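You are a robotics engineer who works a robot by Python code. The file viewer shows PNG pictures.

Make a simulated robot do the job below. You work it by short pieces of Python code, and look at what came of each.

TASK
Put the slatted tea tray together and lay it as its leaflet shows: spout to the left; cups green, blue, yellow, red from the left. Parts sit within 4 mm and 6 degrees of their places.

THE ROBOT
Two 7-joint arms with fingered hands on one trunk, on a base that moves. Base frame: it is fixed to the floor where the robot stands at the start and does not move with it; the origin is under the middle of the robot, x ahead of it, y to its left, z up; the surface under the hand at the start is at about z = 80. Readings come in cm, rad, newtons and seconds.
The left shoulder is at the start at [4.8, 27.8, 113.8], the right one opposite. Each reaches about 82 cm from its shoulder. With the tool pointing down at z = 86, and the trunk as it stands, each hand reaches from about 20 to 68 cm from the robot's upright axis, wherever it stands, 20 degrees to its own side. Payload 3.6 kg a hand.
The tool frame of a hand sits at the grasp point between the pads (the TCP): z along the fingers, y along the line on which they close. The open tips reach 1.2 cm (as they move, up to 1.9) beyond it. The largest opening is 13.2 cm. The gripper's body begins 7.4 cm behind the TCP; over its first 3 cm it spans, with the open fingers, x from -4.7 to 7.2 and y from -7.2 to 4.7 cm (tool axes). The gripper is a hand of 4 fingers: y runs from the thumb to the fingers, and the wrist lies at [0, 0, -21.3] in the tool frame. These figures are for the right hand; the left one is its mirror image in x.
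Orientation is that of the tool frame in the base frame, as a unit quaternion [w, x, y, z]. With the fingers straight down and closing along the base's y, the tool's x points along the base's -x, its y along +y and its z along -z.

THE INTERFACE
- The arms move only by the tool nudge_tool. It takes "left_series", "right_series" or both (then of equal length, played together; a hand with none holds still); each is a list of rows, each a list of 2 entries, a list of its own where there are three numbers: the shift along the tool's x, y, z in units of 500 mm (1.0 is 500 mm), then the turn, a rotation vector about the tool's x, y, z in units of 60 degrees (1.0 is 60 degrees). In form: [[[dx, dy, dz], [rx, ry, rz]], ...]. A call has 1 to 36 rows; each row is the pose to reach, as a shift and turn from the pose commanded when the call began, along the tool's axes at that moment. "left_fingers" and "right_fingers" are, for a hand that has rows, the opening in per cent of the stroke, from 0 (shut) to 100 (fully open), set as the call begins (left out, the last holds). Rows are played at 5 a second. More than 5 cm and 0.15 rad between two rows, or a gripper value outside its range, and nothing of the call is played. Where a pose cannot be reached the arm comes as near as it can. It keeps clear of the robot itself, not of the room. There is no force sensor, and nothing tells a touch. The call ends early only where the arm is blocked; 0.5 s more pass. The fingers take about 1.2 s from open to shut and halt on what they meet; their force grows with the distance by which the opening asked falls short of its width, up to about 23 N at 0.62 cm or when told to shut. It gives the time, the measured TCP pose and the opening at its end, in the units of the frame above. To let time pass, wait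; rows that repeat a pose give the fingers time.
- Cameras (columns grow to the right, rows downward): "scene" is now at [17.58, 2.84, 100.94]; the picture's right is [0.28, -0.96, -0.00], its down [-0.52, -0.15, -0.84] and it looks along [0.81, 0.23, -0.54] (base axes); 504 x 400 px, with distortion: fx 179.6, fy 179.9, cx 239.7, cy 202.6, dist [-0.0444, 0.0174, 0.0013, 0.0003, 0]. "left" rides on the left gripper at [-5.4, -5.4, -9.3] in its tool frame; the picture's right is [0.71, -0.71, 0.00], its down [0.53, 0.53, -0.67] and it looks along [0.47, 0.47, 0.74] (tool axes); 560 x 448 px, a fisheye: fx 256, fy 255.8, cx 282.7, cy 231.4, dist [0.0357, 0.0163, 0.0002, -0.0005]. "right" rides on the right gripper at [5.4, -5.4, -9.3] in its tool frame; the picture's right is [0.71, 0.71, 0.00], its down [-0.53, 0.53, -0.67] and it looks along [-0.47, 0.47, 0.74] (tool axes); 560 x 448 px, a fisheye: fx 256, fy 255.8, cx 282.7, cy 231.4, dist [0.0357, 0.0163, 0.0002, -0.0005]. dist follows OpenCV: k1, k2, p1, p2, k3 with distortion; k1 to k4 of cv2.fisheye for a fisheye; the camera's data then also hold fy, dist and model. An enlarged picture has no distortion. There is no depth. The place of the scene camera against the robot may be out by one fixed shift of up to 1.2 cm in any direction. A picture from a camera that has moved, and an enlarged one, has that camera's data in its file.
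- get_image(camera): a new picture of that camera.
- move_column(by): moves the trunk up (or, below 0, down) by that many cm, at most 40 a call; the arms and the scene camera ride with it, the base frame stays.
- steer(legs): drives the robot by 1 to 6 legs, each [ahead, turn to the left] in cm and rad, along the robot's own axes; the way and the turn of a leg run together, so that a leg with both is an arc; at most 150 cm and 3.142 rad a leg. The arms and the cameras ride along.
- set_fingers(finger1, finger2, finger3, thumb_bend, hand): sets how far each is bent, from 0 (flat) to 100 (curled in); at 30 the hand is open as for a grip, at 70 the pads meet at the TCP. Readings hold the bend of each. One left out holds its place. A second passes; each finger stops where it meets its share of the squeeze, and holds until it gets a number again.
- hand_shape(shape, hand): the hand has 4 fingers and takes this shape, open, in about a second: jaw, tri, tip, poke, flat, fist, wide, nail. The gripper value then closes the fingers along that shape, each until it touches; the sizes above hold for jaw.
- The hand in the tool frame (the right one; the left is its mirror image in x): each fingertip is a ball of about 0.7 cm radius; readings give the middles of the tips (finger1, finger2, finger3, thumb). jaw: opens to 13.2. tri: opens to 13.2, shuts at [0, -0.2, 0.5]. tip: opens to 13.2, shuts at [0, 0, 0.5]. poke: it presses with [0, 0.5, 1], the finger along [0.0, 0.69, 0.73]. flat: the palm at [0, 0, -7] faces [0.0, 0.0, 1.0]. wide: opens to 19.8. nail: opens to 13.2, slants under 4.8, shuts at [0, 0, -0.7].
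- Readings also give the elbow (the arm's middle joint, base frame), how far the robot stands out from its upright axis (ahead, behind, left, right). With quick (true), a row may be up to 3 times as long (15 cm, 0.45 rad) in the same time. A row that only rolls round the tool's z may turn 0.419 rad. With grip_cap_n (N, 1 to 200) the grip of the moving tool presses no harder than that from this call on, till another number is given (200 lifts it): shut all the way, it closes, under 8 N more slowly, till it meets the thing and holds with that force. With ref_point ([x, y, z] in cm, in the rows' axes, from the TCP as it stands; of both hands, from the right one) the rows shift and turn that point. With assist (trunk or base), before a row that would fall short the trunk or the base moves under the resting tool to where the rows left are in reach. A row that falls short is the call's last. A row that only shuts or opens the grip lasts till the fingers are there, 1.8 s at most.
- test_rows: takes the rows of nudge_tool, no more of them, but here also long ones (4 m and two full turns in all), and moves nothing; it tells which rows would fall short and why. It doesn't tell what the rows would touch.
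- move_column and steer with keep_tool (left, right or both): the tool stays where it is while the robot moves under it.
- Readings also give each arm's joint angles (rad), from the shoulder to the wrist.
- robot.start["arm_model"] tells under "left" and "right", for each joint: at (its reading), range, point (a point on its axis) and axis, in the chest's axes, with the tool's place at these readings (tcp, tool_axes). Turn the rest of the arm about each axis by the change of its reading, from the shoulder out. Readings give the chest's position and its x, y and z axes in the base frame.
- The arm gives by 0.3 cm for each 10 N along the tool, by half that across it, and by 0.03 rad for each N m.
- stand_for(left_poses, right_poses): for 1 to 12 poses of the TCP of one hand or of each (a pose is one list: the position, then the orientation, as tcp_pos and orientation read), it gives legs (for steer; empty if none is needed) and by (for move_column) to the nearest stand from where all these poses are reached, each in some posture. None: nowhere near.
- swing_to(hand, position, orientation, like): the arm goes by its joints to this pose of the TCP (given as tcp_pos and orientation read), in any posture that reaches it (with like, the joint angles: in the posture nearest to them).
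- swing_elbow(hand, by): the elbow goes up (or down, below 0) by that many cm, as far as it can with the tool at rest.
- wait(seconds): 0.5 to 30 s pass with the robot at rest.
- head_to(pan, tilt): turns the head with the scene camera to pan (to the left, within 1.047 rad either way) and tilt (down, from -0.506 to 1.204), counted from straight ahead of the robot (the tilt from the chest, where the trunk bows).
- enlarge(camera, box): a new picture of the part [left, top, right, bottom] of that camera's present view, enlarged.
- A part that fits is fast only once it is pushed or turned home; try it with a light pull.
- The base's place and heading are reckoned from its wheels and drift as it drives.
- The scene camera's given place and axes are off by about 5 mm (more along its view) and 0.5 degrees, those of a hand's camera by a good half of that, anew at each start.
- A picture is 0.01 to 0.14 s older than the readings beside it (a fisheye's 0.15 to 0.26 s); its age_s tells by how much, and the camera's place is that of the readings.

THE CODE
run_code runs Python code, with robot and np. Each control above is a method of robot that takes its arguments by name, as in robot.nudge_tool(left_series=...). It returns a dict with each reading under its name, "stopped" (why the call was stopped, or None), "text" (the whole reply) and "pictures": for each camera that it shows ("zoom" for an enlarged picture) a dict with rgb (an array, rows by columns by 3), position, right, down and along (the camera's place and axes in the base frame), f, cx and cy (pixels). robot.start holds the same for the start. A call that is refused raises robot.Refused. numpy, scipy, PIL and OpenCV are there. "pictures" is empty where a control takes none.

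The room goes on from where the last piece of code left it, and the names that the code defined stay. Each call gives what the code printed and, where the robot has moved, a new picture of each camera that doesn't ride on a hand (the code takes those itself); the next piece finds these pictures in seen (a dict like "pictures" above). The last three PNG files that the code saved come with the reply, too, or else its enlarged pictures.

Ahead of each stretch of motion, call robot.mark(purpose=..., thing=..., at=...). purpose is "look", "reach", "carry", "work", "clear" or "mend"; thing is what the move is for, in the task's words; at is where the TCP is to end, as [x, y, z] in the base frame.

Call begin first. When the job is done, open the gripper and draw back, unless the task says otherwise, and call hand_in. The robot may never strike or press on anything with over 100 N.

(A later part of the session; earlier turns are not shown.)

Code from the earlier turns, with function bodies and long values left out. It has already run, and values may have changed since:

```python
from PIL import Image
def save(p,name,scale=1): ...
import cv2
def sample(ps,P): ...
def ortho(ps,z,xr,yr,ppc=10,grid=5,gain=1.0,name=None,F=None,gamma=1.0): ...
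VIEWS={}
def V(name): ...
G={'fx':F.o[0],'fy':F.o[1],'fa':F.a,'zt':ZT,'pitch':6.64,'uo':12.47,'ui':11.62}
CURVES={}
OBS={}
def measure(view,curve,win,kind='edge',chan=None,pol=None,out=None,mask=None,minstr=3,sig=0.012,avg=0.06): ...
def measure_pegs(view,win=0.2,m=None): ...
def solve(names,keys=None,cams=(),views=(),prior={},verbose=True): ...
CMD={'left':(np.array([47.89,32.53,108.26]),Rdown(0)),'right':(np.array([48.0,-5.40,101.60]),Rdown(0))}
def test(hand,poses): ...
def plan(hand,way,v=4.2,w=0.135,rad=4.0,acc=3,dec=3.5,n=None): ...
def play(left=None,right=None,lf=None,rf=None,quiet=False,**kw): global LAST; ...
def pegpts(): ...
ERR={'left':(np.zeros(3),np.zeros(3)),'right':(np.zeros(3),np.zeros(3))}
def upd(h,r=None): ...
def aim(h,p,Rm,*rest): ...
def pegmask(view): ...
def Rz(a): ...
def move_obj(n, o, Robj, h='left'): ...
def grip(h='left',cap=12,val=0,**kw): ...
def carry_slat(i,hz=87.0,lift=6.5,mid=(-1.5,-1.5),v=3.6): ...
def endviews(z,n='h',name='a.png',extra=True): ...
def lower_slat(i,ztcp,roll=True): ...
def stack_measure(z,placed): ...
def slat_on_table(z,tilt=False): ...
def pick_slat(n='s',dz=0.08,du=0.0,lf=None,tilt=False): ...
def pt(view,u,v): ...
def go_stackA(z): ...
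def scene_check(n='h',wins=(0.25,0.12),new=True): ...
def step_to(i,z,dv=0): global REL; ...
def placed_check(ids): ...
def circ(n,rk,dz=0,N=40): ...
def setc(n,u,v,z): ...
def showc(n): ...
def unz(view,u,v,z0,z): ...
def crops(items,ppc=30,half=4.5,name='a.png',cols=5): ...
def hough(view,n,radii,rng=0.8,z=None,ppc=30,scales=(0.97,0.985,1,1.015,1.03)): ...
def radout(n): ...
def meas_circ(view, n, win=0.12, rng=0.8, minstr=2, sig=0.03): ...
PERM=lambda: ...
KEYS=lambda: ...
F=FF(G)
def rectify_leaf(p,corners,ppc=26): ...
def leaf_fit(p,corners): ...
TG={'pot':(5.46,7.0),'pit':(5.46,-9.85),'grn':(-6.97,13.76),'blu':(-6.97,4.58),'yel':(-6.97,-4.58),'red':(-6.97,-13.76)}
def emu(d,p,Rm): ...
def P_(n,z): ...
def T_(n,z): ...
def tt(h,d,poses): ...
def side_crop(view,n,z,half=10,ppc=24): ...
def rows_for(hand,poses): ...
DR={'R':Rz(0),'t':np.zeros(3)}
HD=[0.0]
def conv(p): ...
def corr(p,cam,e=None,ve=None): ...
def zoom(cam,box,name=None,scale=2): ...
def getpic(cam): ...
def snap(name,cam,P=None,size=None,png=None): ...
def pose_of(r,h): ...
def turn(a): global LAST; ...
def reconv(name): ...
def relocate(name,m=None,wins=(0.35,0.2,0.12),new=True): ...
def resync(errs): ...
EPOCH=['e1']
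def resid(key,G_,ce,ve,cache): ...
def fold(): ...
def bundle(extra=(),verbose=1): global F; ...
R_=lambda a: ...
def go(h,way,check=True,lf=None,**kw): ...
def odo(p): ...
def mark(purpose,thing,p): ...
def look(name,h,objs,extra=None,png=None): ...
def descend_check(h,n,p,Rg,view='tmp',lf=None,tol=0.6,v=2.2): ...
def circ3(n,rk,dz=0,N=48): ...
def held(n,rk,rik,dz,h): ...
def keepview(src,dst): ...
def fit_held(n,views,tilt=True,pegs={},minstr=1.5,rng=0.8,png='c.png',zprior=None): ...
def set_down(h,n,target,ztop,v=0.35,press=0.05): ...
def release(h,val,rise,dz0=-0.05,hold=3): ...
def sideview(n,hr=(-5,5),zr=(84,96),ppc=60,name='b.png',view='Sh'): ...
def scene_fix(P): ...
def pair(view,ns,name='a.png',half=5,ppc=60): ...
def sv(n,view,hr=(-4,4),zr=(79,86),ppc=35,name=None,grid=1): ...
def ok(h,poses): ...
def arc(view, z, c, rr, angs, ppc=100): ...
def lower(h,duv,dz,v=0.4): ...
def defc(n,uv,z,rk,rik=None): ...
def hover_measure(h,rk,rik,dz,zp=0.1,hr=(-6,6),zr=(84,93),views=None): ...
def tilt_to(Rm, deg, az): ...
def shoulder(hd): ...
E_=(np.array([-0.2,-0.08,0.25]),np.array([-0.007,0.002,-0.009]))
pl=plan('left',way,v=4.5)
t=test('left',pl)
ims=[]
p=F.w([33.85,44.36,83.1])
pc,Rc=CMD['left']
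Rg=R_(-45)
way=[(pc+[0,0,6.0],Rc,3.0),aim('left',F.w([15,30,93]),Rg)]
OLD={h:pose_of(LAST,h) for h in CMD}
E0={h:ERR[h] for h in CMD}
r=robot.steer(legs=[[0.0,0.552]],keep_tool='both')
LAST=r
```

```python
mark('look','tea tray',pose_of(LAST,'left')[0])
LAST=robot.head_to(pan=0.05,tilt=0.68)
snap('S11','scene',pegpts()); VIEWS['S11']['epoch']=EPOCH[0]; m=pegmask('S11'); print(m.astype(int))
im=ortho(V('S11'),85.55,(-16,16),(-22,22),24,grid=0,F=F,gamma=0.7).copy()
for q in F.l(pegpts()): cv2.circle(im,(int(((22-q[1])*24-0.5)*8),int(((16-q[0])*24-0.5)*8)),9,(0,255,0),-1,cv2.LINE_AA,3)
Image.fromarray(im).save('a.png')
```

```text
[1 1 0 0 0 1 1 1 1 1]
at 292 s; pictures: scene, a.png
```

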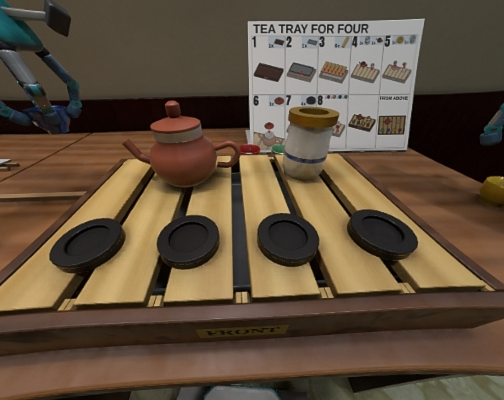

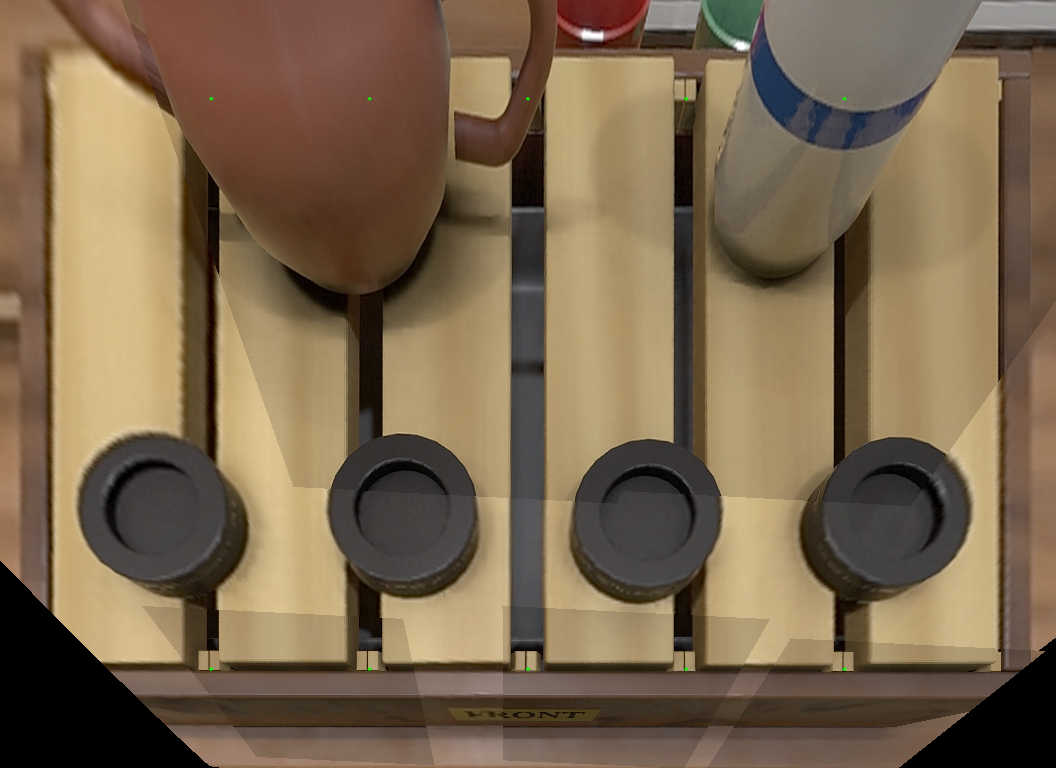

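```python
m=np.array([0,1,0,0,0,1,1,1,1,1],bool)
DR['t']=DR['t']-(F.w([0.33,0.05,0])-F.w([0,0,0])); reconv('S11')
relocate('S11',m=m,new=False); resync(E0)
scene_fix(np.vstack([CURVES[c](G)[0] for c in('c1','c2','c3','c4')]))
for c in('c1','c2','c3','c4'): fit_held(c,['Sh'],tilt=False,zprior=(87.12,0.02),png=None)
crops([('Sh',c) for c in('c1','c2','c3','c4')],ppc=35,cols=4)
for y in(-45,-90,0,45): print('left blu',y,ok('left',[aim('left',F.w([-3,22,93]),R_(-45)),aim('left',F.w([-6.97,12,93]),R_(y)),aim('left',T_('blu',93),R_(y)),aim('left',T_('blu',89.4),R_(y))]))
for n in('grn','yel','red'):
    for y in(225,180,135): print('right',n,y,ok('right',[aim('right',F.w([5,-25,100]),R_(225)),aim('right',P_(n,100),R_(y)),aim('right',P_(n,83.1),R_(y)),aim('right',P_(n,100),R_(y)),aim('right',T_(n,100),R_(y)),aim('right',T_(n,89.4),R_(y))]))
```

```text
(array([0, 1, 0, 0, 0, 1, 1, 1, 1, 1]), 42)
(array([0, 1, 0, 0, 0, 1, 1, 1, 1, 1]), 42)
(array([0, 1, 0, 0, 0, 1, 1, 1, 1, 1]), 42)
drift [-0.13  -0.122  0.   ] -0.07765131111464148 ve [-0.    -0.     0.     0.     0.009  0.008] med 0.07661991374248006
[(array([-6.91, 13.82, 87.13]), 1, 5.0)]
c1x=24.235(0.008) c1y=20.963(0.021) c1z=87.137(0.016)
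Sh/c1:48,0.015 Sh/c1_i:48,0.012
c1 base [24.235 20.963 87.137] uv [-6.905 13.819]
[(array([-7.06,  4.53, 87.31]), 1.015, 5.2)]
c2x=27.815(0.012) c2y=12.469(0.011) c2z=87.124(0.015)
Sh/c2:48,0.013 Sh/c2_i:48,0.017
c2 base [27.815 12.469 87.124] uv [-6.9    4.601]
[(array([-7.26, -4.42, 87.32]), 1.015, 5.1)]
c3x=31.161(0.015) c3y=4.012(0.005) c3z=87.130(0.015)
Sh/c3:47,0.016 Sh/c3_i:48,0.016
c3 base [31.161  4.012 87.13 ] uv [-7.095 -4.491]
[(array([ -6.99, -13.69,  87.13]), 1, 4.8)]
c4x=34.833(0.020) c4y=-4.425(0.012) c4z=87.123(0.016)
Sh/c4:48,0.016 Sh/c4_i:46,0.016
c4 base [34.833 -4.425 87.123] uv [ -6.981 -13.692]
left blu -45 ok
left blu -90 ok
left blu 0 ok
left blu 45 ok
right grn 225 short: row 5, 6 (row 5: the arm would meet the robot's body; short by 1.9 cm and 0.0 rad; the l
right grn 180 short: row 5, 6 (row 5: the arm would meet the robot's body; short by 1.9 cm and 0.0 rad; the l
right grn 135 short: row 5, 6 (row 5: the arm would meet the robot's body; short by 1.9 cm and 0.0 rad; the l
right yel 225 ok
right yel 180 ok
right yel 135 ok
right red 225 ok
right red 180 ok
right red 135 ok
at 292 s; pictures: scene, a.png
```

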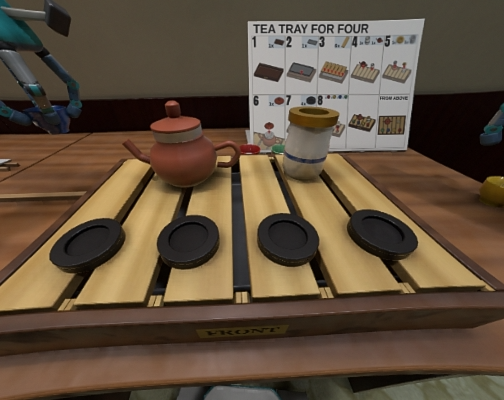

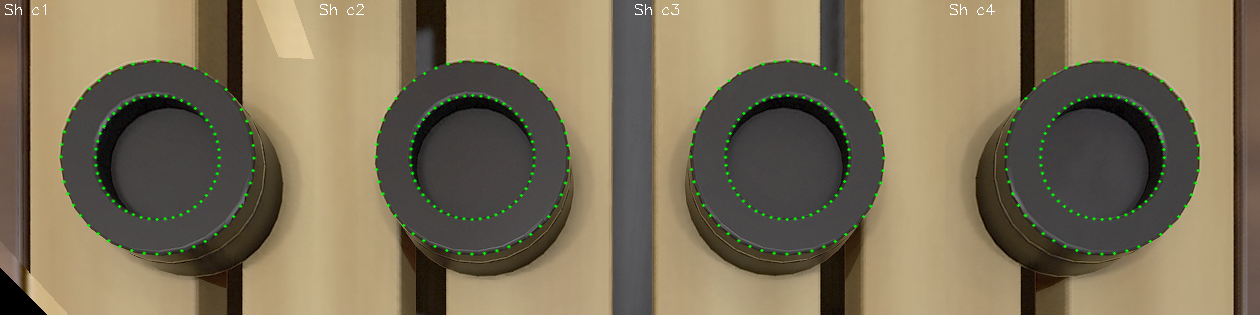

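```python
mark('carry','blue cup',T_('blu',89.65))
Rg=R_(-45); ERR['left']=(np.array([-0.3,-0.05,0.42]),np.array([-0.005,0.001,-0.008]))
t_=np.array([-6.94,4.59])-[0.12,0.0]
way=[aim('left',F.w([-4.5,22.5,92.5]),Rg,7.0),aim('left',F.w([*t_,92.0]),Rg,1.2),aim('left',F.w([*t_,90.8]),Rg)]
pl=plan('left',way); print(np.array([F.l(q[0]) for q in pl]).round(1))
t=test('left',pl); assert t.startswith('every'),t
r=play(left=pl); upd('left')
hover_measure('left','cupR',None,0.62,zr=(84,94))
```

```text
[[14.4 30.  92.7]
 [12.6 29.3 92.7]
 [ 9.5 28.  92.6]
 [ 5.9 26.5 92.4]
 [ 2.2 25.1 92.3]
 [-1.2 23.1 92.2]
 [-3.7 20.1 92. ]
 [-5.  16.4 91.9]
 [-5.6 12.5 91.8]
 [-6.2  8.7 91.7]
 [-6.6  6.  91.6]
 [-6.8  4.6 90.9]
 [-6.8  4.5 90.4]]
left N=13 t=295.1 pos [27.447 12.34  90.98 ] uv [-7.288  4.625] err [-0.524 -0.106  0.6  ] mrad [ -4.6   3.  -10.7] w 4.43 
  tips [[-2.92, 0.01, 0.52], [-0.08, 3.04, 0.47], [2.83, 0.01, 0.5], [0.0, -2.72, 0.54]] bend [57.0, 56.0, 57.0, 57.0] j [1.368, 0.531, -1.187, 2.218, -1.676, 1.691, -0.333] chest [3.42, -1.02, 112.37]
pegs [0 0 0 0 0 0 0 0 0 0]
scene pegs [0 1 0 0 0 1 1 1 1 1]
[(array([-6.45,  5.03, 91.34]), 0.97, 4.8)]
qx=28.057(0.023) qy=12.997(0.026) qz=91.367(0.022)
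Sh/q:42,0.018
q base [28.057 12.997 91.367] uv [-6.471  4.994]
[(array([-7.04,  4.43, 91.6 ]), 1, 5.4), (array([-6.43,  5.04, 91.34]), 0.97, 4.8)]
qx=27.762(0.006) qy=12.281(0.009) qz=91.596(0.010) qtx=-0.012(0.004) qty=-0.006(0.004)
Lh/q:48,0.014 Sh/q:31,0.029
q base [27.762 12.281 91.596] uv [-7.021  4.448]
tilt deg (about u, v) [-0.746 -0.033]
obj - tcp (uv,z) [ 0.27 -0.18  0.62]
at 295 s; pictures: scene, a.png, b.png
```

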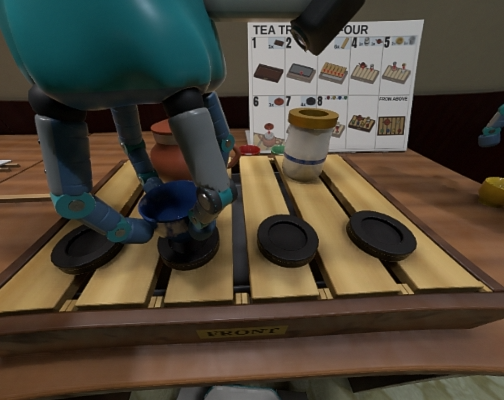

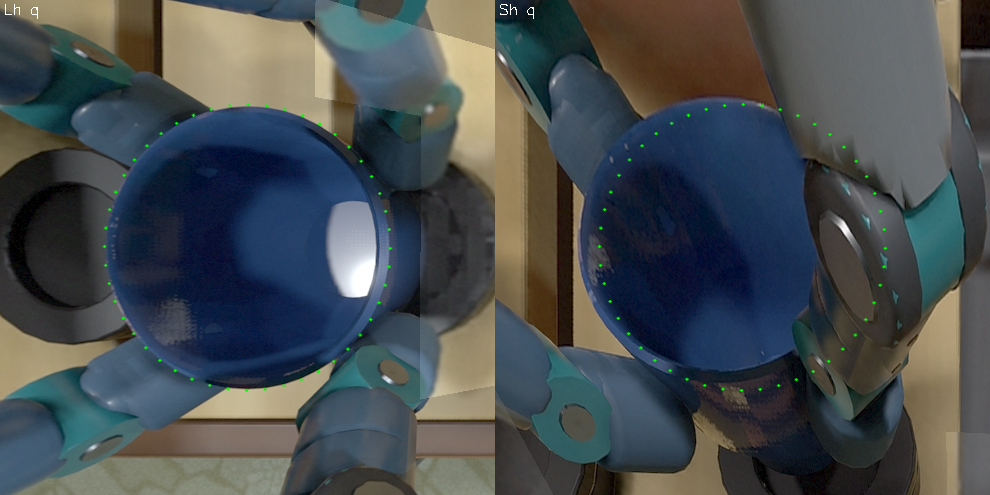

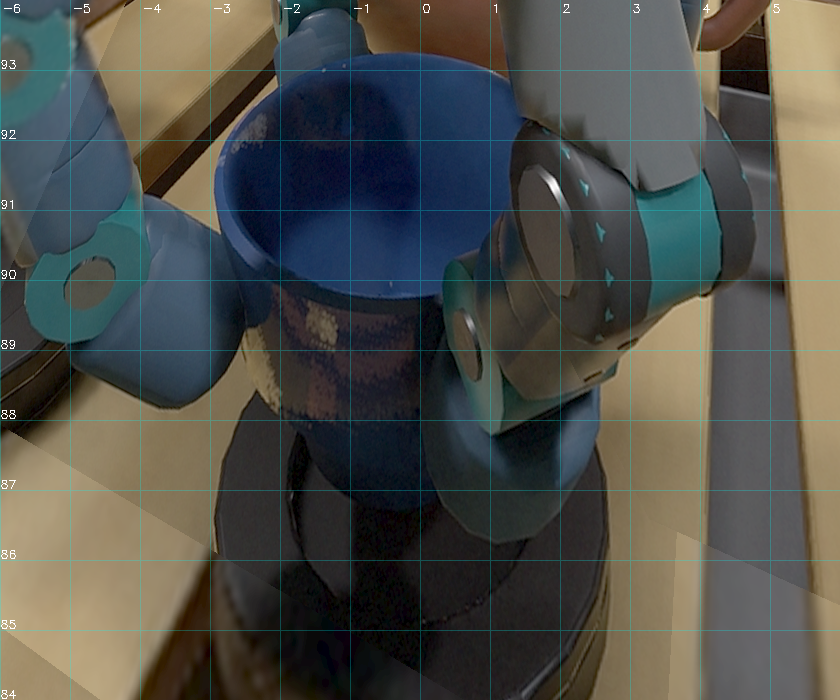

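```python
look('Lh','left',['q','c1','c2','c3'],pegpts())
crops([('Lh',c) for c in('c1','c2','c3')]+[('Sh',c) for c in('c1','c2','c3')],ppc=45,cols=3,name='a.png')
save(VIEWS['Lh']['full'],'b.png',2)
print(VIEWS['Sh'].get('ve'),VIEWS['Lh'].get('ve'),F.l(V('Sh')[0]['position']),F.l(V('Lh')[0]['position']))
```

```text
[ 0.    -0.     0.     0.004  0.015  0.   ] [0. 0. 0. 0. 0. 0.] [-17.842   0.291  99.917] [ -7.091  -3.082 100.224]
at 295 s; pictures: a.png, b.png
```

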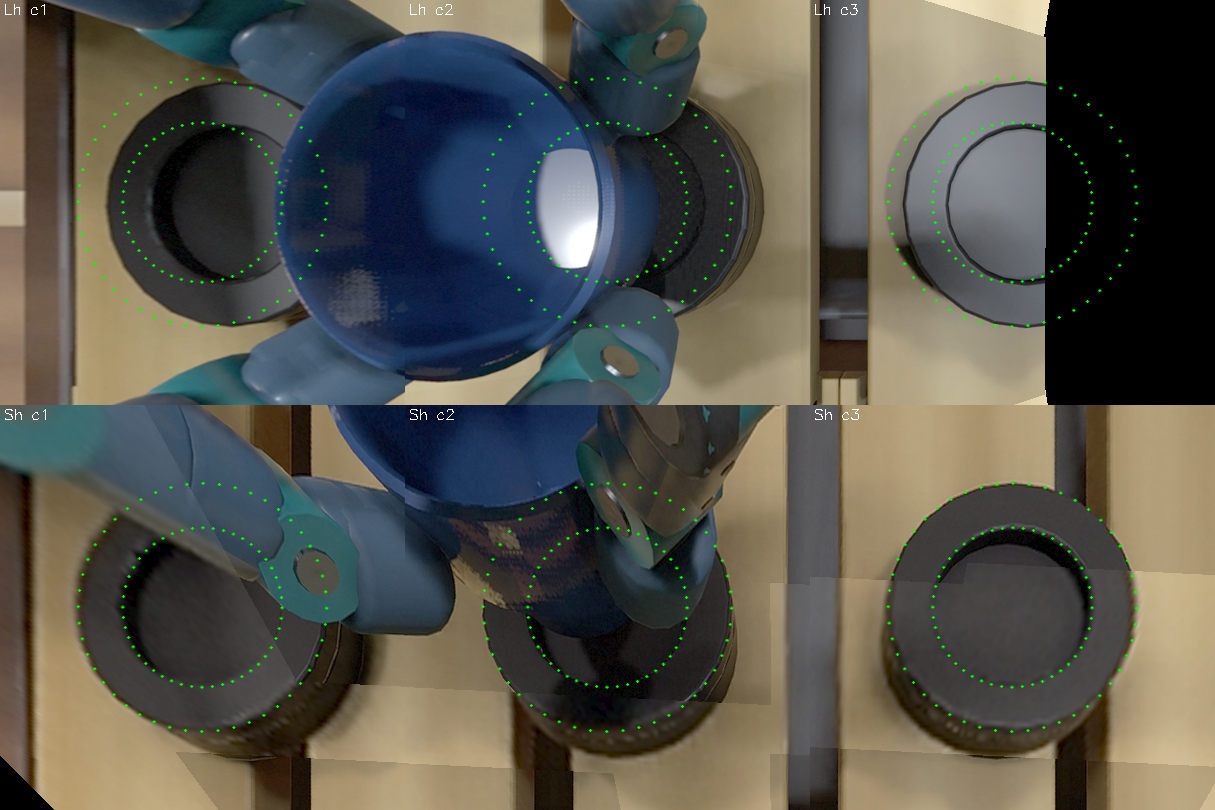

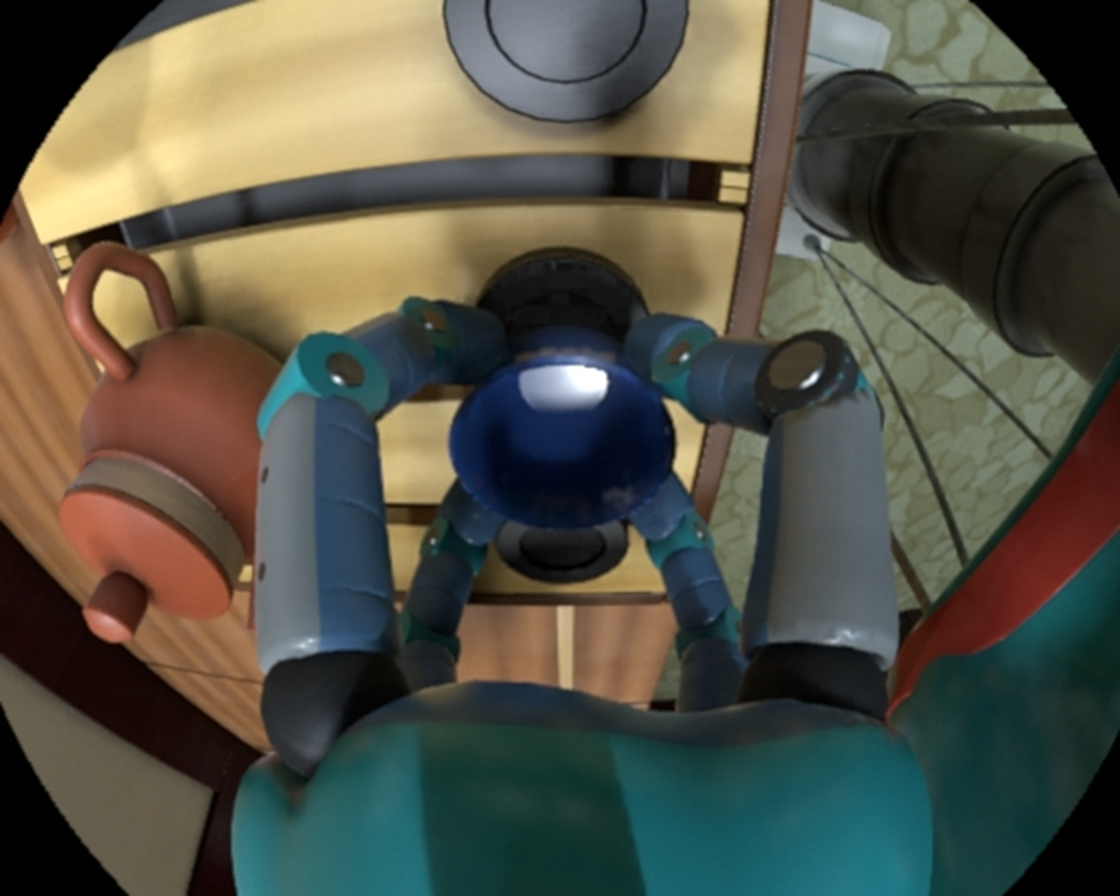

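```python
def dark_mask(view,curve,side_):
    # points of a coaster's edge whose coaster side looks neutral (not finger, cup or wood)
    P,Tn=CURVES[curve](G); n=curve.split('_')[0]; c=np.array([G[n+'x'],G[n+'y'],G[n+'z']]); o=(P-c)/np.linalg.norm(P-c,axis=1)[:,None]
    col=sample(V(view),(c+o*2.27)[None])[0].astype(float); mx=col.max(1); mn=col.min(1)
    return ((mx-mn)<0.22*mx+4)&(mx>3)
def fix_view(view,cs,wins=(0.55,0.3,0.15,0.1),pri=(0.003,0.3)):
    VIEWS[view]['pri']=np.r_[[pri[0]]*3,[pri[1]]*3]
    for w in wins:
        keys=[]
        for c in cs:
            if w>0.4 or True:
                if measure(view,c+'_i',min(w,0.45),'edge',mask=dark_mask(view,c+'_i',1),minstr=1.5,sig=0.04): keys.append((view,c+'_i'))
            if measure(view,c,w,'edge',mask=dark_mask(view,c,1),minstr=3,sig=0.04): keys.append((view,c))
        if w<0.4:
            m=pegmask(view)
            if m.any(): measure_pegs(view,min(w,0.2),m); keys+=[k for k in OBS if k[0]==view and k[1] in('groove','pegi','pego')]
        solve([],keys=keys,views=[view],verbose=w==wins[-1])
    print(view,'ve',VIEWS[view]['ve'],'pegs',pegmask(view).astype(int))
VIEWS['Lh']['ve']=np.r_[0,0,0,F.w([0.05,0.33,0])-F.w([0,0,0])+[0,0,0.15]]
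fix_view('Lh',['c1','c2','c3'],wins=(0.3,0.2,0.12))
crops([('Lh',c) for c in('c1','c2','c3')],ppc=45,cols=3,name='b.png')
G.update(dict(zip(('qx','qy','qz'),F.w([-6.9,4.8,91.7])))); G['qtx']=G['qty']=0.
fit_held('q',['Lh','Sh'],tilt=False,zprior=(91.7,0.2),png='a.png')
```

```text
Lh/c1_i:34,0.023 Lh/c1:35,0.011 Lh/c2_i:15,0.014 Lh/c2:17,0.022 Lh/c3_i:27,0.031 Lh/c3:27,0.020 Lh/groove:6,0.009 Lh/pegi:4,0.004 Lh/pego:4,0.007
Lh ve [-0.003  0.002  0.    -0.09   0.311  0.071] pegs [0 0 1 0 0 0 0 1 0 0]
[(array([-6.97,  4.8 , 91.7 ]), 1, 5.5), (array([-6.87,  4.9 , 91.57]), 0.985, 4.5)]
qx=27.666(0.006) qy=12.664(0.009) qz=91.652(0.008)
Lh/q:48,0.009 Sh/q:41,0.017
q base [27.666 12.664 91.652] uv [-6.961  4.839]
at 295 s; pictures: b.png, a.png
```

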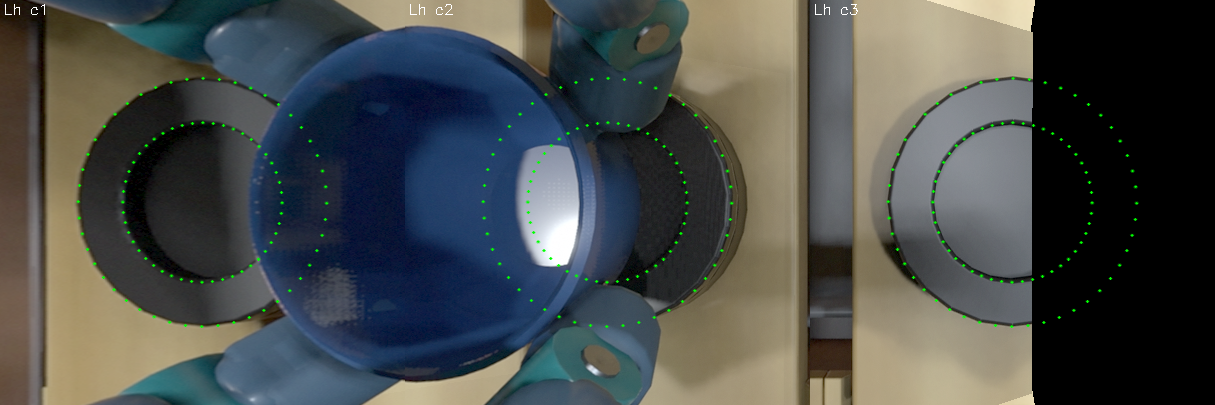

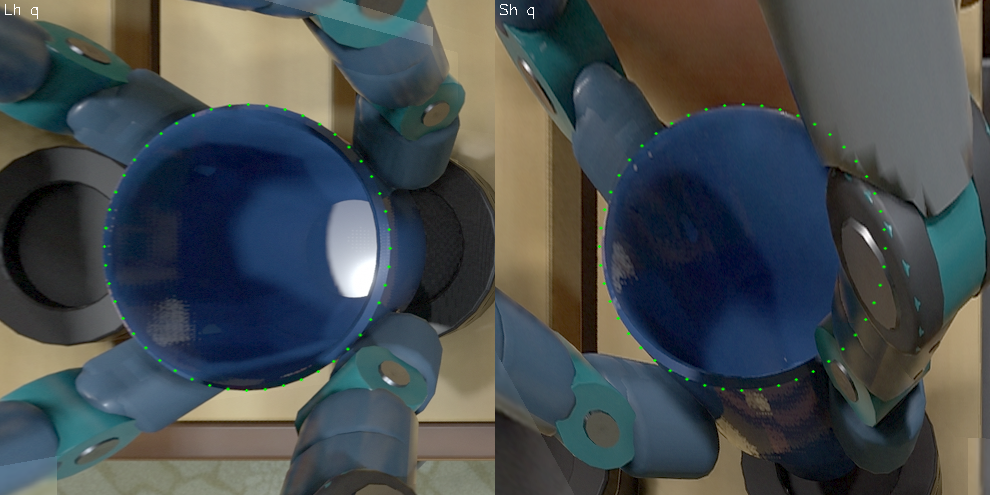

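```python
def cup_check(h,cs,z0,png='a.png',name='b.png',wins=(0.3,0.2,0.12),keep=True):
    view=h[0].upper()+'h'; ve=VIEWS[view]['ve'].copy()
    look(view,h,['q']+cs,pegpts()); VIEWS[view]['ve']=ve if keep else np.zeros(6)
    fix_view(view,cs,wins=wins); scene_fix(CURVES['q'](G)[0]); G['qtx']=G['qty']=0.
    fit_held('q',[view,'Sh'],tilt=False,zprior=(z0,0.2),png=png)
    sv('q','Sh',hr=(-6,6),zr=(83,93),ppc=70,name=name)
lower('left',(0.04,-0.25),1.33)
cup_check('left',['c1','c2','c3'],G['qz'])
```

```text
left N=7 t=296.9 pos [27.627 12.16  89.58 ] uv [-7.193  4.389] err [-0.478 -0.072  0.53 ] mrad [ -4.6   3.  -10.7] w 4.41 
  tips [[-2.89, -0.01, 0.41], [-0.08, 3.04, 0.47], [2.83, 0.01, 0.5], [0.0, -2.72, 0.54]] bend [57.0, 56.0, 57.0, 57.0] j [1.349, 0.518, -1.215, 2.203, -1.714, 1.677, -0.34] chest [3.42, -1.03, 112.37]
q base [27.846 12.484 90.252] uv [-6.865  4.603]

Lh/c1_i:47,0.024 Lh/c1:48,0.018 Lh/c2_i:10,0.018 Lh/c2:9,0.028 Lh/c3_i:27,0.044 Lh/c3:27,0.010 Lh/pegi:4,0.007 Lh/pego:4,0.002 Lh/groove:6,0.002
Lh ve [-0.003 -0.003 -0.    -0.11   0.063  0.082] pegs [0 0 1 0 0 0 0 1 0 0]
[(array([-6.87,  4.49, 90.38]), 1.015, 5.6), (array([-6.28,  4.74, 89.95]), 0.97, 4.5)]
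qx=27.871(0.006) qy=12.386(0.009) qz=90.345(0.010)
Lh/q:48,0.008 Sh/q:34,0.014
q base [27.871 12.386 90.345] uv [-6.88   4.503]
at 297 s; pictures: scene, a.png, b.png
```

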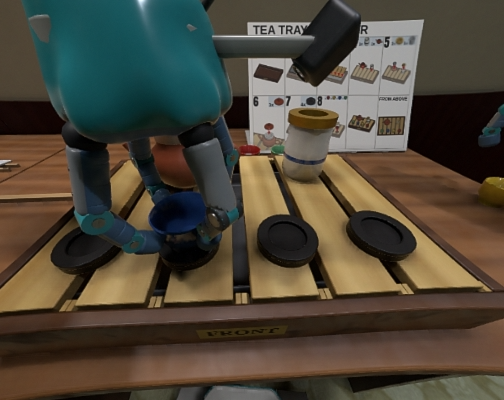

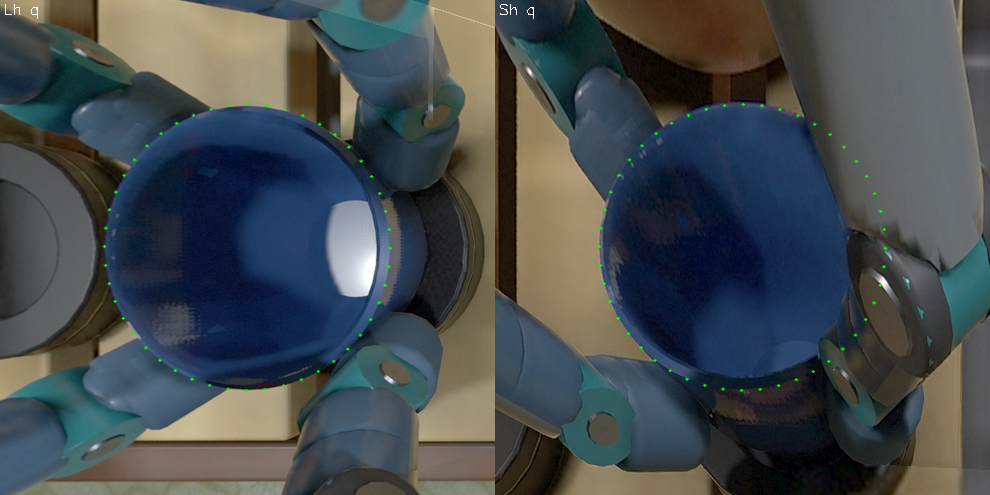

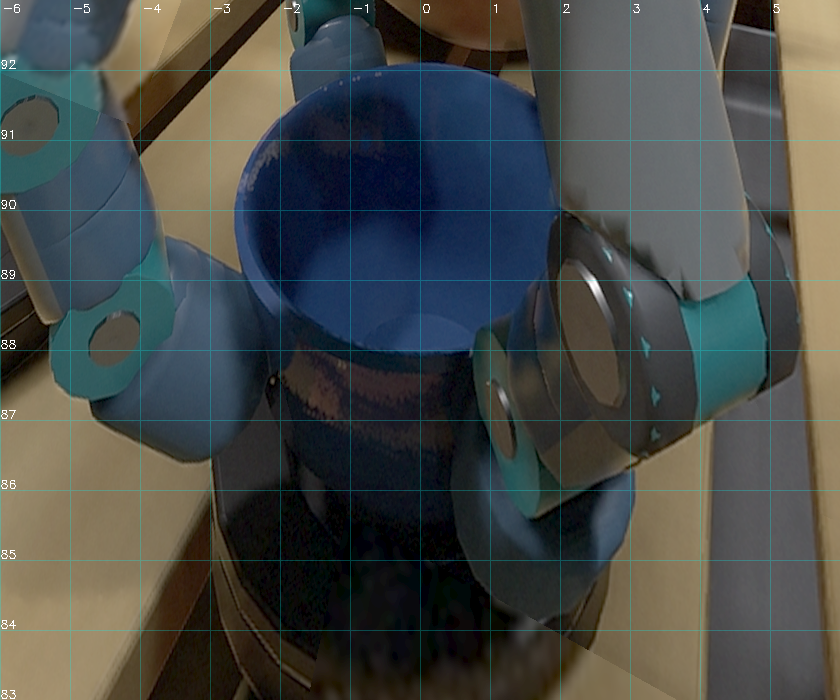

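```python
Rg=R_(-45); pc,Rc=CMD['left']; ERR['left']=(np.array([-0.2,-0.05,0.25]),np.array([-0.003,0.002,-0.008]))
way=[(pc+[0,0,9.0],Rc,4.0),aim('left',P_('grn',97.5),Rg,5.0),aim('left',P_('grn',87.3),Rg)]
pl=plan('left',way); print(np.array([F.l(q[0]) for q in pl]).round(1))
print(test('left',pl+[aim('left',P_('grn',83.1),Rg),aim('left',P_('grn',100),Rg),aim('left',T_('grn',100),Rg),aim('left',T_('grn',89.3),Rg)]))
# depth of the coasters' hollow
G['cf']=-0.42; G['cfr']=1.74
CURVES['c3f']=circ3('c3','cfr',dz='cf')
far=lambda P: (F.l(P)[:,0]>-7.095+0.5)
for w in(0.2,0.1):
    print(measure('Sh','c3f',w,'edge',mask=far,minstr=0.8,sig=0.02)); solve(['cf','cfr'],keys=[('Sh','c3f')],prior={'cfr':(1.75,0.03)})
```

```text
[[ -6.7   4.3  89.7]
 [ -6.7   4.3  91.7]
 [ -6.7   4.2  95. ]
 [ -4.5   3.   97.8]
 [ -1.1   1.1  97.9]
 [  2.4  -0.8  97.8]
 [  5.8  -2.8  97.7]
 [  9.3  -4.7  97.6]
 [ 12.7  -6.7  97.5]
 [ 16.2  -8.6  97.3]
 [ 19.2 -10.3  95.7]
 [ 20.1 -10.8  92.1]
 [ 20.1 -10.8  89.3]
 [ 20.1 -10.8  87.6]
 [ 20.1 -10.8  87. ]]
left hand would fall short: row 11, 12, 13, 14, 15, 16, 17 (row 11: the arm would meet the robot's body; short by 1.9 cm and 0.0 rad; another posture of the arm reaches the last pose; with assist the robot looks for a place from which the rows are in reach)
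left fingertips at the last pose, as now bent (base frame): [[26.7, 19.9, 89.1], [25.2, 23.8, 89.0], [21.5, 22.0, 89.0], [23.0, 18.5, 89.0]]
19
cf=-0.381(0.028) cfr=1.762(0.023)
Sh/c3f:19,0.006
19
cf=-0.374(0.028) cfr=1.755(0.023)
Sh/c3f:19,0.005
at 297 s; pictures: scene
```

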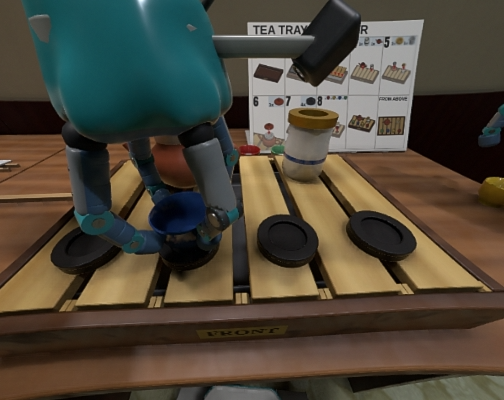

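```python
def full(h,P): return test(h,P).split('\n')[0][:330]
for y in(225,180,135,90):
    for z in(93,):
        print('R',y,full('right',[aim('right',F.w([5,-25,100]),R_(225)),aim('right',P_('grn',100),R_(y)),aim('right',P_('grn',83.1),R_(y)),aim('right',P_('grn',100),R_(y)),aim('right',F.w([-4,8,99]),R_(y)),aim('right',T_('grn',z),R_(y)),aim('right',T_('grn',89.5),R_(y))]))
b=LAST['robot x, y, heading']; cen=np.array([b[0],b[1],0.])
sl=shoulder(b[2]); azl=np.arctan2(G['grny']-sl[1],G['grnx']-sl[0])
for tl in(0,3,6,9):
    Rt=tilt_to(R_(-45),tl,azl)
    print('L tilt',tl,full('left',[aim('left',F.w([-7,4.5,98]),R_(-45)),aim('left',P_('grn',97),Rt),aim('left',P_('grn',83.1),Rt)]))
print(robot.stand_for(right_poses=[[*odo(P_('grn',83.1)),*R_(225).as_quat()[[3,0,1,2]]],[*odo(T_('grn',89.6)),*R_(225).as_quat()[[3,0,1,2]]]])['text'])
```

```text
R 225 right hand would fall short: row 5, 6, 7 (row 5: the arm would meet the other arm; short by 8.1 cm and 0.0 rad; the last pose is in reach with the trunk moved by -25.0 cm; with assist the robot looks for a place from which the rows are in reach)
R 180 right hand would fall short: row 5, 6, 7 (row 5: the arm would meet the other arm; short by 7.3 cm and 0.0 rad; the last pose is in reach with the trunk moved by -25.0 cm; with assist the robot looks for a place from which the rows are in reach)
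R 135 right hand would fall short: row 5, 6, 7 (row 5: the arm would meet the other arm; short by 7.0 cm and 0.0 rad; the last pose is in reach with the trunk moved by -25.0 cm; with assist the robot looks for a place from which the rows are in reach)
R 90 right hand would fall short: row 5, 6, 7 (row 5: the arm would meet the other arm; short by 7.3 cm and 0.0 rad; the last pose is in reach with the trunk moved by -25.0 cm; with assist the robot looks for a place from which the rows are in reach)
L tilt 0 left hand would fall short: row 2, 3 (row 2: the arm would meet the robot's body; short by 2.8 cm and 0.0 rad; no clear posture reaches the last pose from here; it does with the base 10.0 cm ahead and 0.0 to the left; it does with the tool turned by [0.209, -0.489, 0.0] rad about the base axes; with assist the robot looks for a 
L tilt 3 left hand would fall short: row 2, 3 (row 2: the arm would meet the robot's body; short by 1.7 cm and 0.0 rad; no clear posture reaches the last pose from here; it does with the base 10.0 cm ahead and 0.0 to the left; it does with the tool turned by [0.209, -0.489, 0.017] rad about the base axes; with assist the robot looks for 
L tilt 6 left hand would fall short: row 2, 3 (row 2: the arm would meet the robot's body; short by 0.4 cm and 0.0 rad; the last pose is in reach with the trunk moved by -5.0 cm; with assist the robot looks for a place from which the rows are in reach)
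L tilt 9 every row is in reach
legs: [[0.0, 1.107], [16.77, 0.0], [0.0, -1.107]]
by: 0.0
at 297 s; pictures: scene
```

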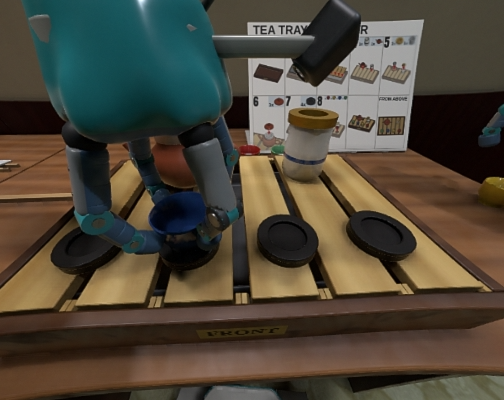

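```python
Rg=R_(-45); hp=F.w([8,39,97]); mark('clear','blue cup',hp)
pc,Rc=CMD['left']
way=[(pc+[0,0,4.0],Rc,2.0),aim('left',F.w([-5.5,24,94.5]),Rg,7.0),aim('left',hp,Rg)]
pl=plan('left',way); print(np.array([F.l(q[0]) for q in pl]).round(1))
t=test('left',pl); assert t.startswith('every'),t
release('left',56,0,0.0)
r=play(left=pl); upd('left')
defc('Cb',TG['blu'],90.38,'cupR')
scene_fix(CURVES['Cb'](G)[0]); fit_held('Cb',['Sh'],tilt=False,zprior=(90.38,0.03),png='a.png')
sv('Cb','Sh',hr=(-6,6),zr=(82,93),ppc=70,name='b.png')
for y in(225,180,135,90):
    print('R',y,full('right',[aim('right',F.w([5,-25,100]),R_(225)),aim('right',P_('grn',100),R_(y)),aim('right',P_('grn',83.1),R_(y)),aim('right',P_('grn',100),R_(y)),aim('right',F.w([-2,8,99]),R_(y)),aim('right',T_('grn',92),R_(y)),aim('right',T_('grn',89.5),R_(y))]))
look('Rh','right',['yel'],png=None); print(meas_circ('Rh','yel')); showc('yel')
```

```text
[[-6.7  4.3 89.7]
 [-6.7  4.3 91.7]
 [-6.5  7.  93.2]
 [-6.2 11.  93.5]
 [-6.  14.9 93.7]
 [-5.6 18.9 94. ]
 [-4.6 22.7 94.3]
 [-2.8 26.3 94.7]
 [-0.4 29.4 95.2]
 [ 2.3 32.4 95.7]
 [ 4.8 35.2 96.1]
 [ 6.7 37.3 96.5]
 [ 7.8 38.6 96.7]
 [ 8.2 39.  96.8]]
left N=14 t=301.9 pos [28.208 49.909 97.03 ] uv [ 7.981 38.96 ] err [-0.202 -0.095  0.28 ] mrad [ -4.6   4.3 -10.7] w 7.34 
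  tips [[-4.34, 0.0, 0.53], [-0.02, 4.25, 0.55], [4.38, 0.06, 0.55], [0.01, -4.33, 0.48]] bend [48.0, 48.0, 48.0, 48.0] j [0.942, 1.541, -0.733, 1.967, -1.442, 1.646, -1.583] chest [3.29, -1.03, 112.08]
[(array([-6.7 ,  4.54, 90.24]), 0.985, 6.0)]
Cbx=27.882(0.017) Cby=12.393(0.016) Cbz=90.355(0.017)
Sh/Cb:48,0.005
Cb base [27.882 12.393 90.355] uv [-6.867  4.505]
R 225 right hand would fall short: row 6, 7 (row 6: the arm would meet the robot's body; short by 1.5 cm and 0.0 rad; the last pose is in reach with the trunk moved by -20.0 cm; with assist the robot looks for a place from which the rows are in reach)
R 180 right hand would fall short: row 6, 7 (row 6: the arm would meet the robot's body; short by 1.6 cm and 0.0 rad; the last pose is in reach with the trunk moved by -15.0 cm; with assist the robot looks for a place from which the rows are in reach)
R 135 right hand would fall short: row 6, 7 (row 6: the arm would meet the robot's body; short by 1.6 cm and 0.0 rad; the last pose is in reach with the trunk moved by -20.0 cm; with assist the robot looks for a place from which the rows are in reach)
R 90 right hand would fall short: row 6, 7 (row 6: the arm would meet the robot's body; short by 1.7 cm and 0.0 rad; the last pose is in reach with the trunk moved by -20.0 cm; with assist the robot looks for a place from which the rows are in reach)
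(array([  3.84, -44.11,  83.65]), 0.985, 5.9)
yel base [ 56.517 -28.037  83.874] uv [  3.851 -43.866]
at 302 s; pictures: scene, a.png, b.png
```

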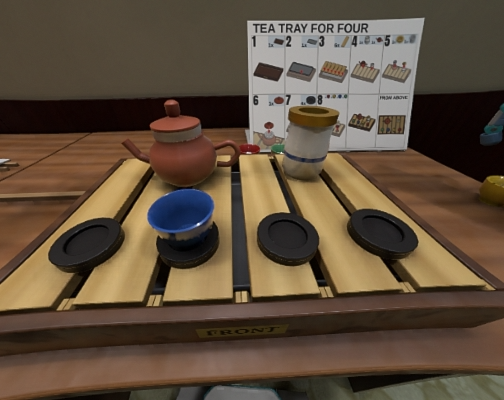

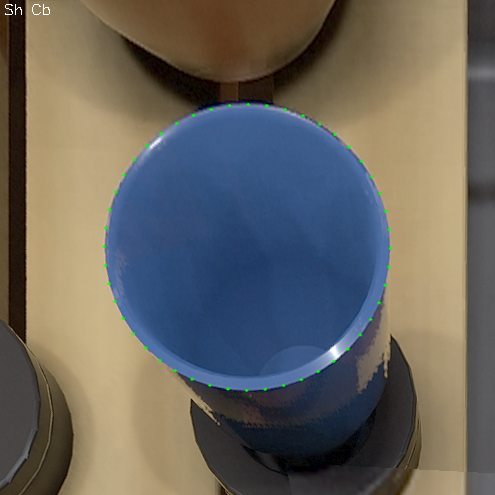

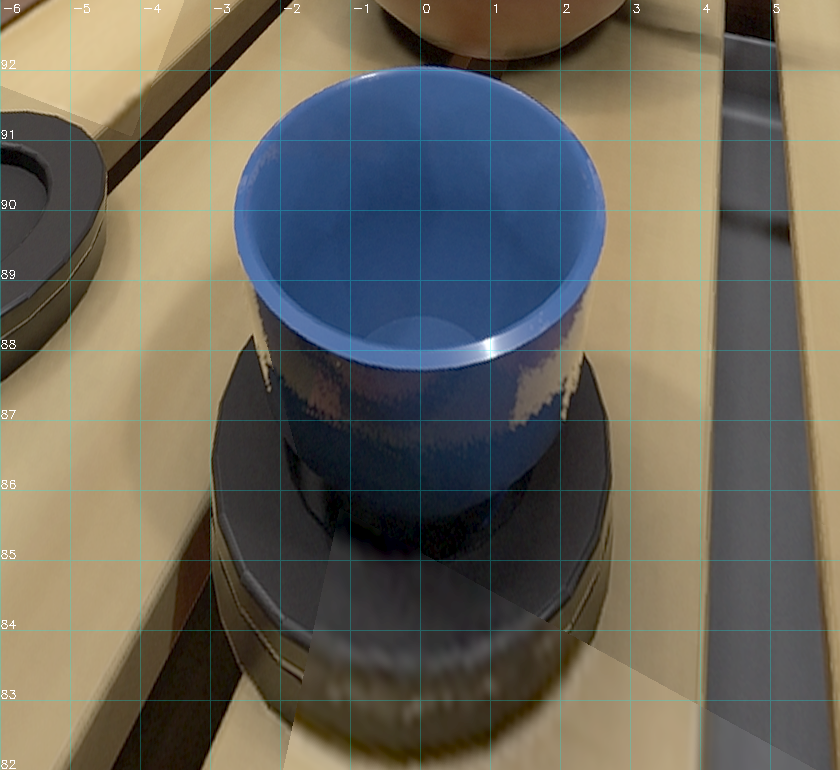

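```python
G.update(dict(zip(('yelx','yely','yelz'),F.w([3.83,-43.98,83.87]))))
p=F.w([3.8,-43.96,83.1]); mark('reach','yellow cup',p); Rg=R_(225)
print(F.l(pose_of(LAST,'right')[0]),ERR['right'])
e0=ERR['right'][0].copy()
go('right',[aim('right',p+[0,0,3.2],Rg,1.5),aim('right',p,Rg)],v=2.4,check=True)
look('tmp','right',['yel'],png='b.png'); c,s,q=meas_circ('tmp','yel'); print(c,s,q)
assert np.abs(ERR['right'][0]-e0).max()<0.5 and np.linalg.norm(c[:2]-F.l(pose_of(LAST,'right')[0])[:2])<0.45
r=grip('right',cap=7)
look('Rh','right',['yel'],png='a.png'); print(meas_circ('Rh','yel'))
```

```text
[  4.45  -43.643  89.76 ] (array([-0.108,  0.082,  0.3  ]), array([0.   , 0.002, 0.005]))
right N=7 t=303.7 pos [ 56.442 -28.399  83.07 ] uv [  3.641 -44.17 ] err [-0.173 -0.173  0.27 ] mrad [-5.8  0.2  8.1] w 7.59 
  tips [[4.5, -0.03, 0.5], [-0.03, 4.5, 0.54], [-4.43, -0.05, 0.48], [0.07, -4.55, 0.52]] bend [47.0, 47.0, 47.0, 46.0] j [0.986, 1.374, -1.15, 1.78, -1.637, 1.316, -1.827] chest [3.29, -1.03, 112.08]
[  3.86 -44.01  83.87] 1 5.8
right N=1 t=305.6 pos [ 56.412 -28.419  83.08 ] uv [  3.606 -44.177] err [-0.203 -0.193  0.28 ] mrad [-5.8  0.2  6.5] w 4.37 
  tips [[2.84, -0.03, 0.49], [-0.04, 2.78, 0.5], [-2.81, 0.03, 0.44], [-0.01, -2.77, 0.56]] bend [57.0, 57.0, 57.0, 57.0] j [0.986, 1.375, -1.15, 1.782, -1.637, 1.316, -1.827] chest [3.29, -1.03, 112.08]
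(array([  3.8 , -43.98,  83.87]), 1, 5.9)
at 306 s; pictures: scene, b.png, a.png
```

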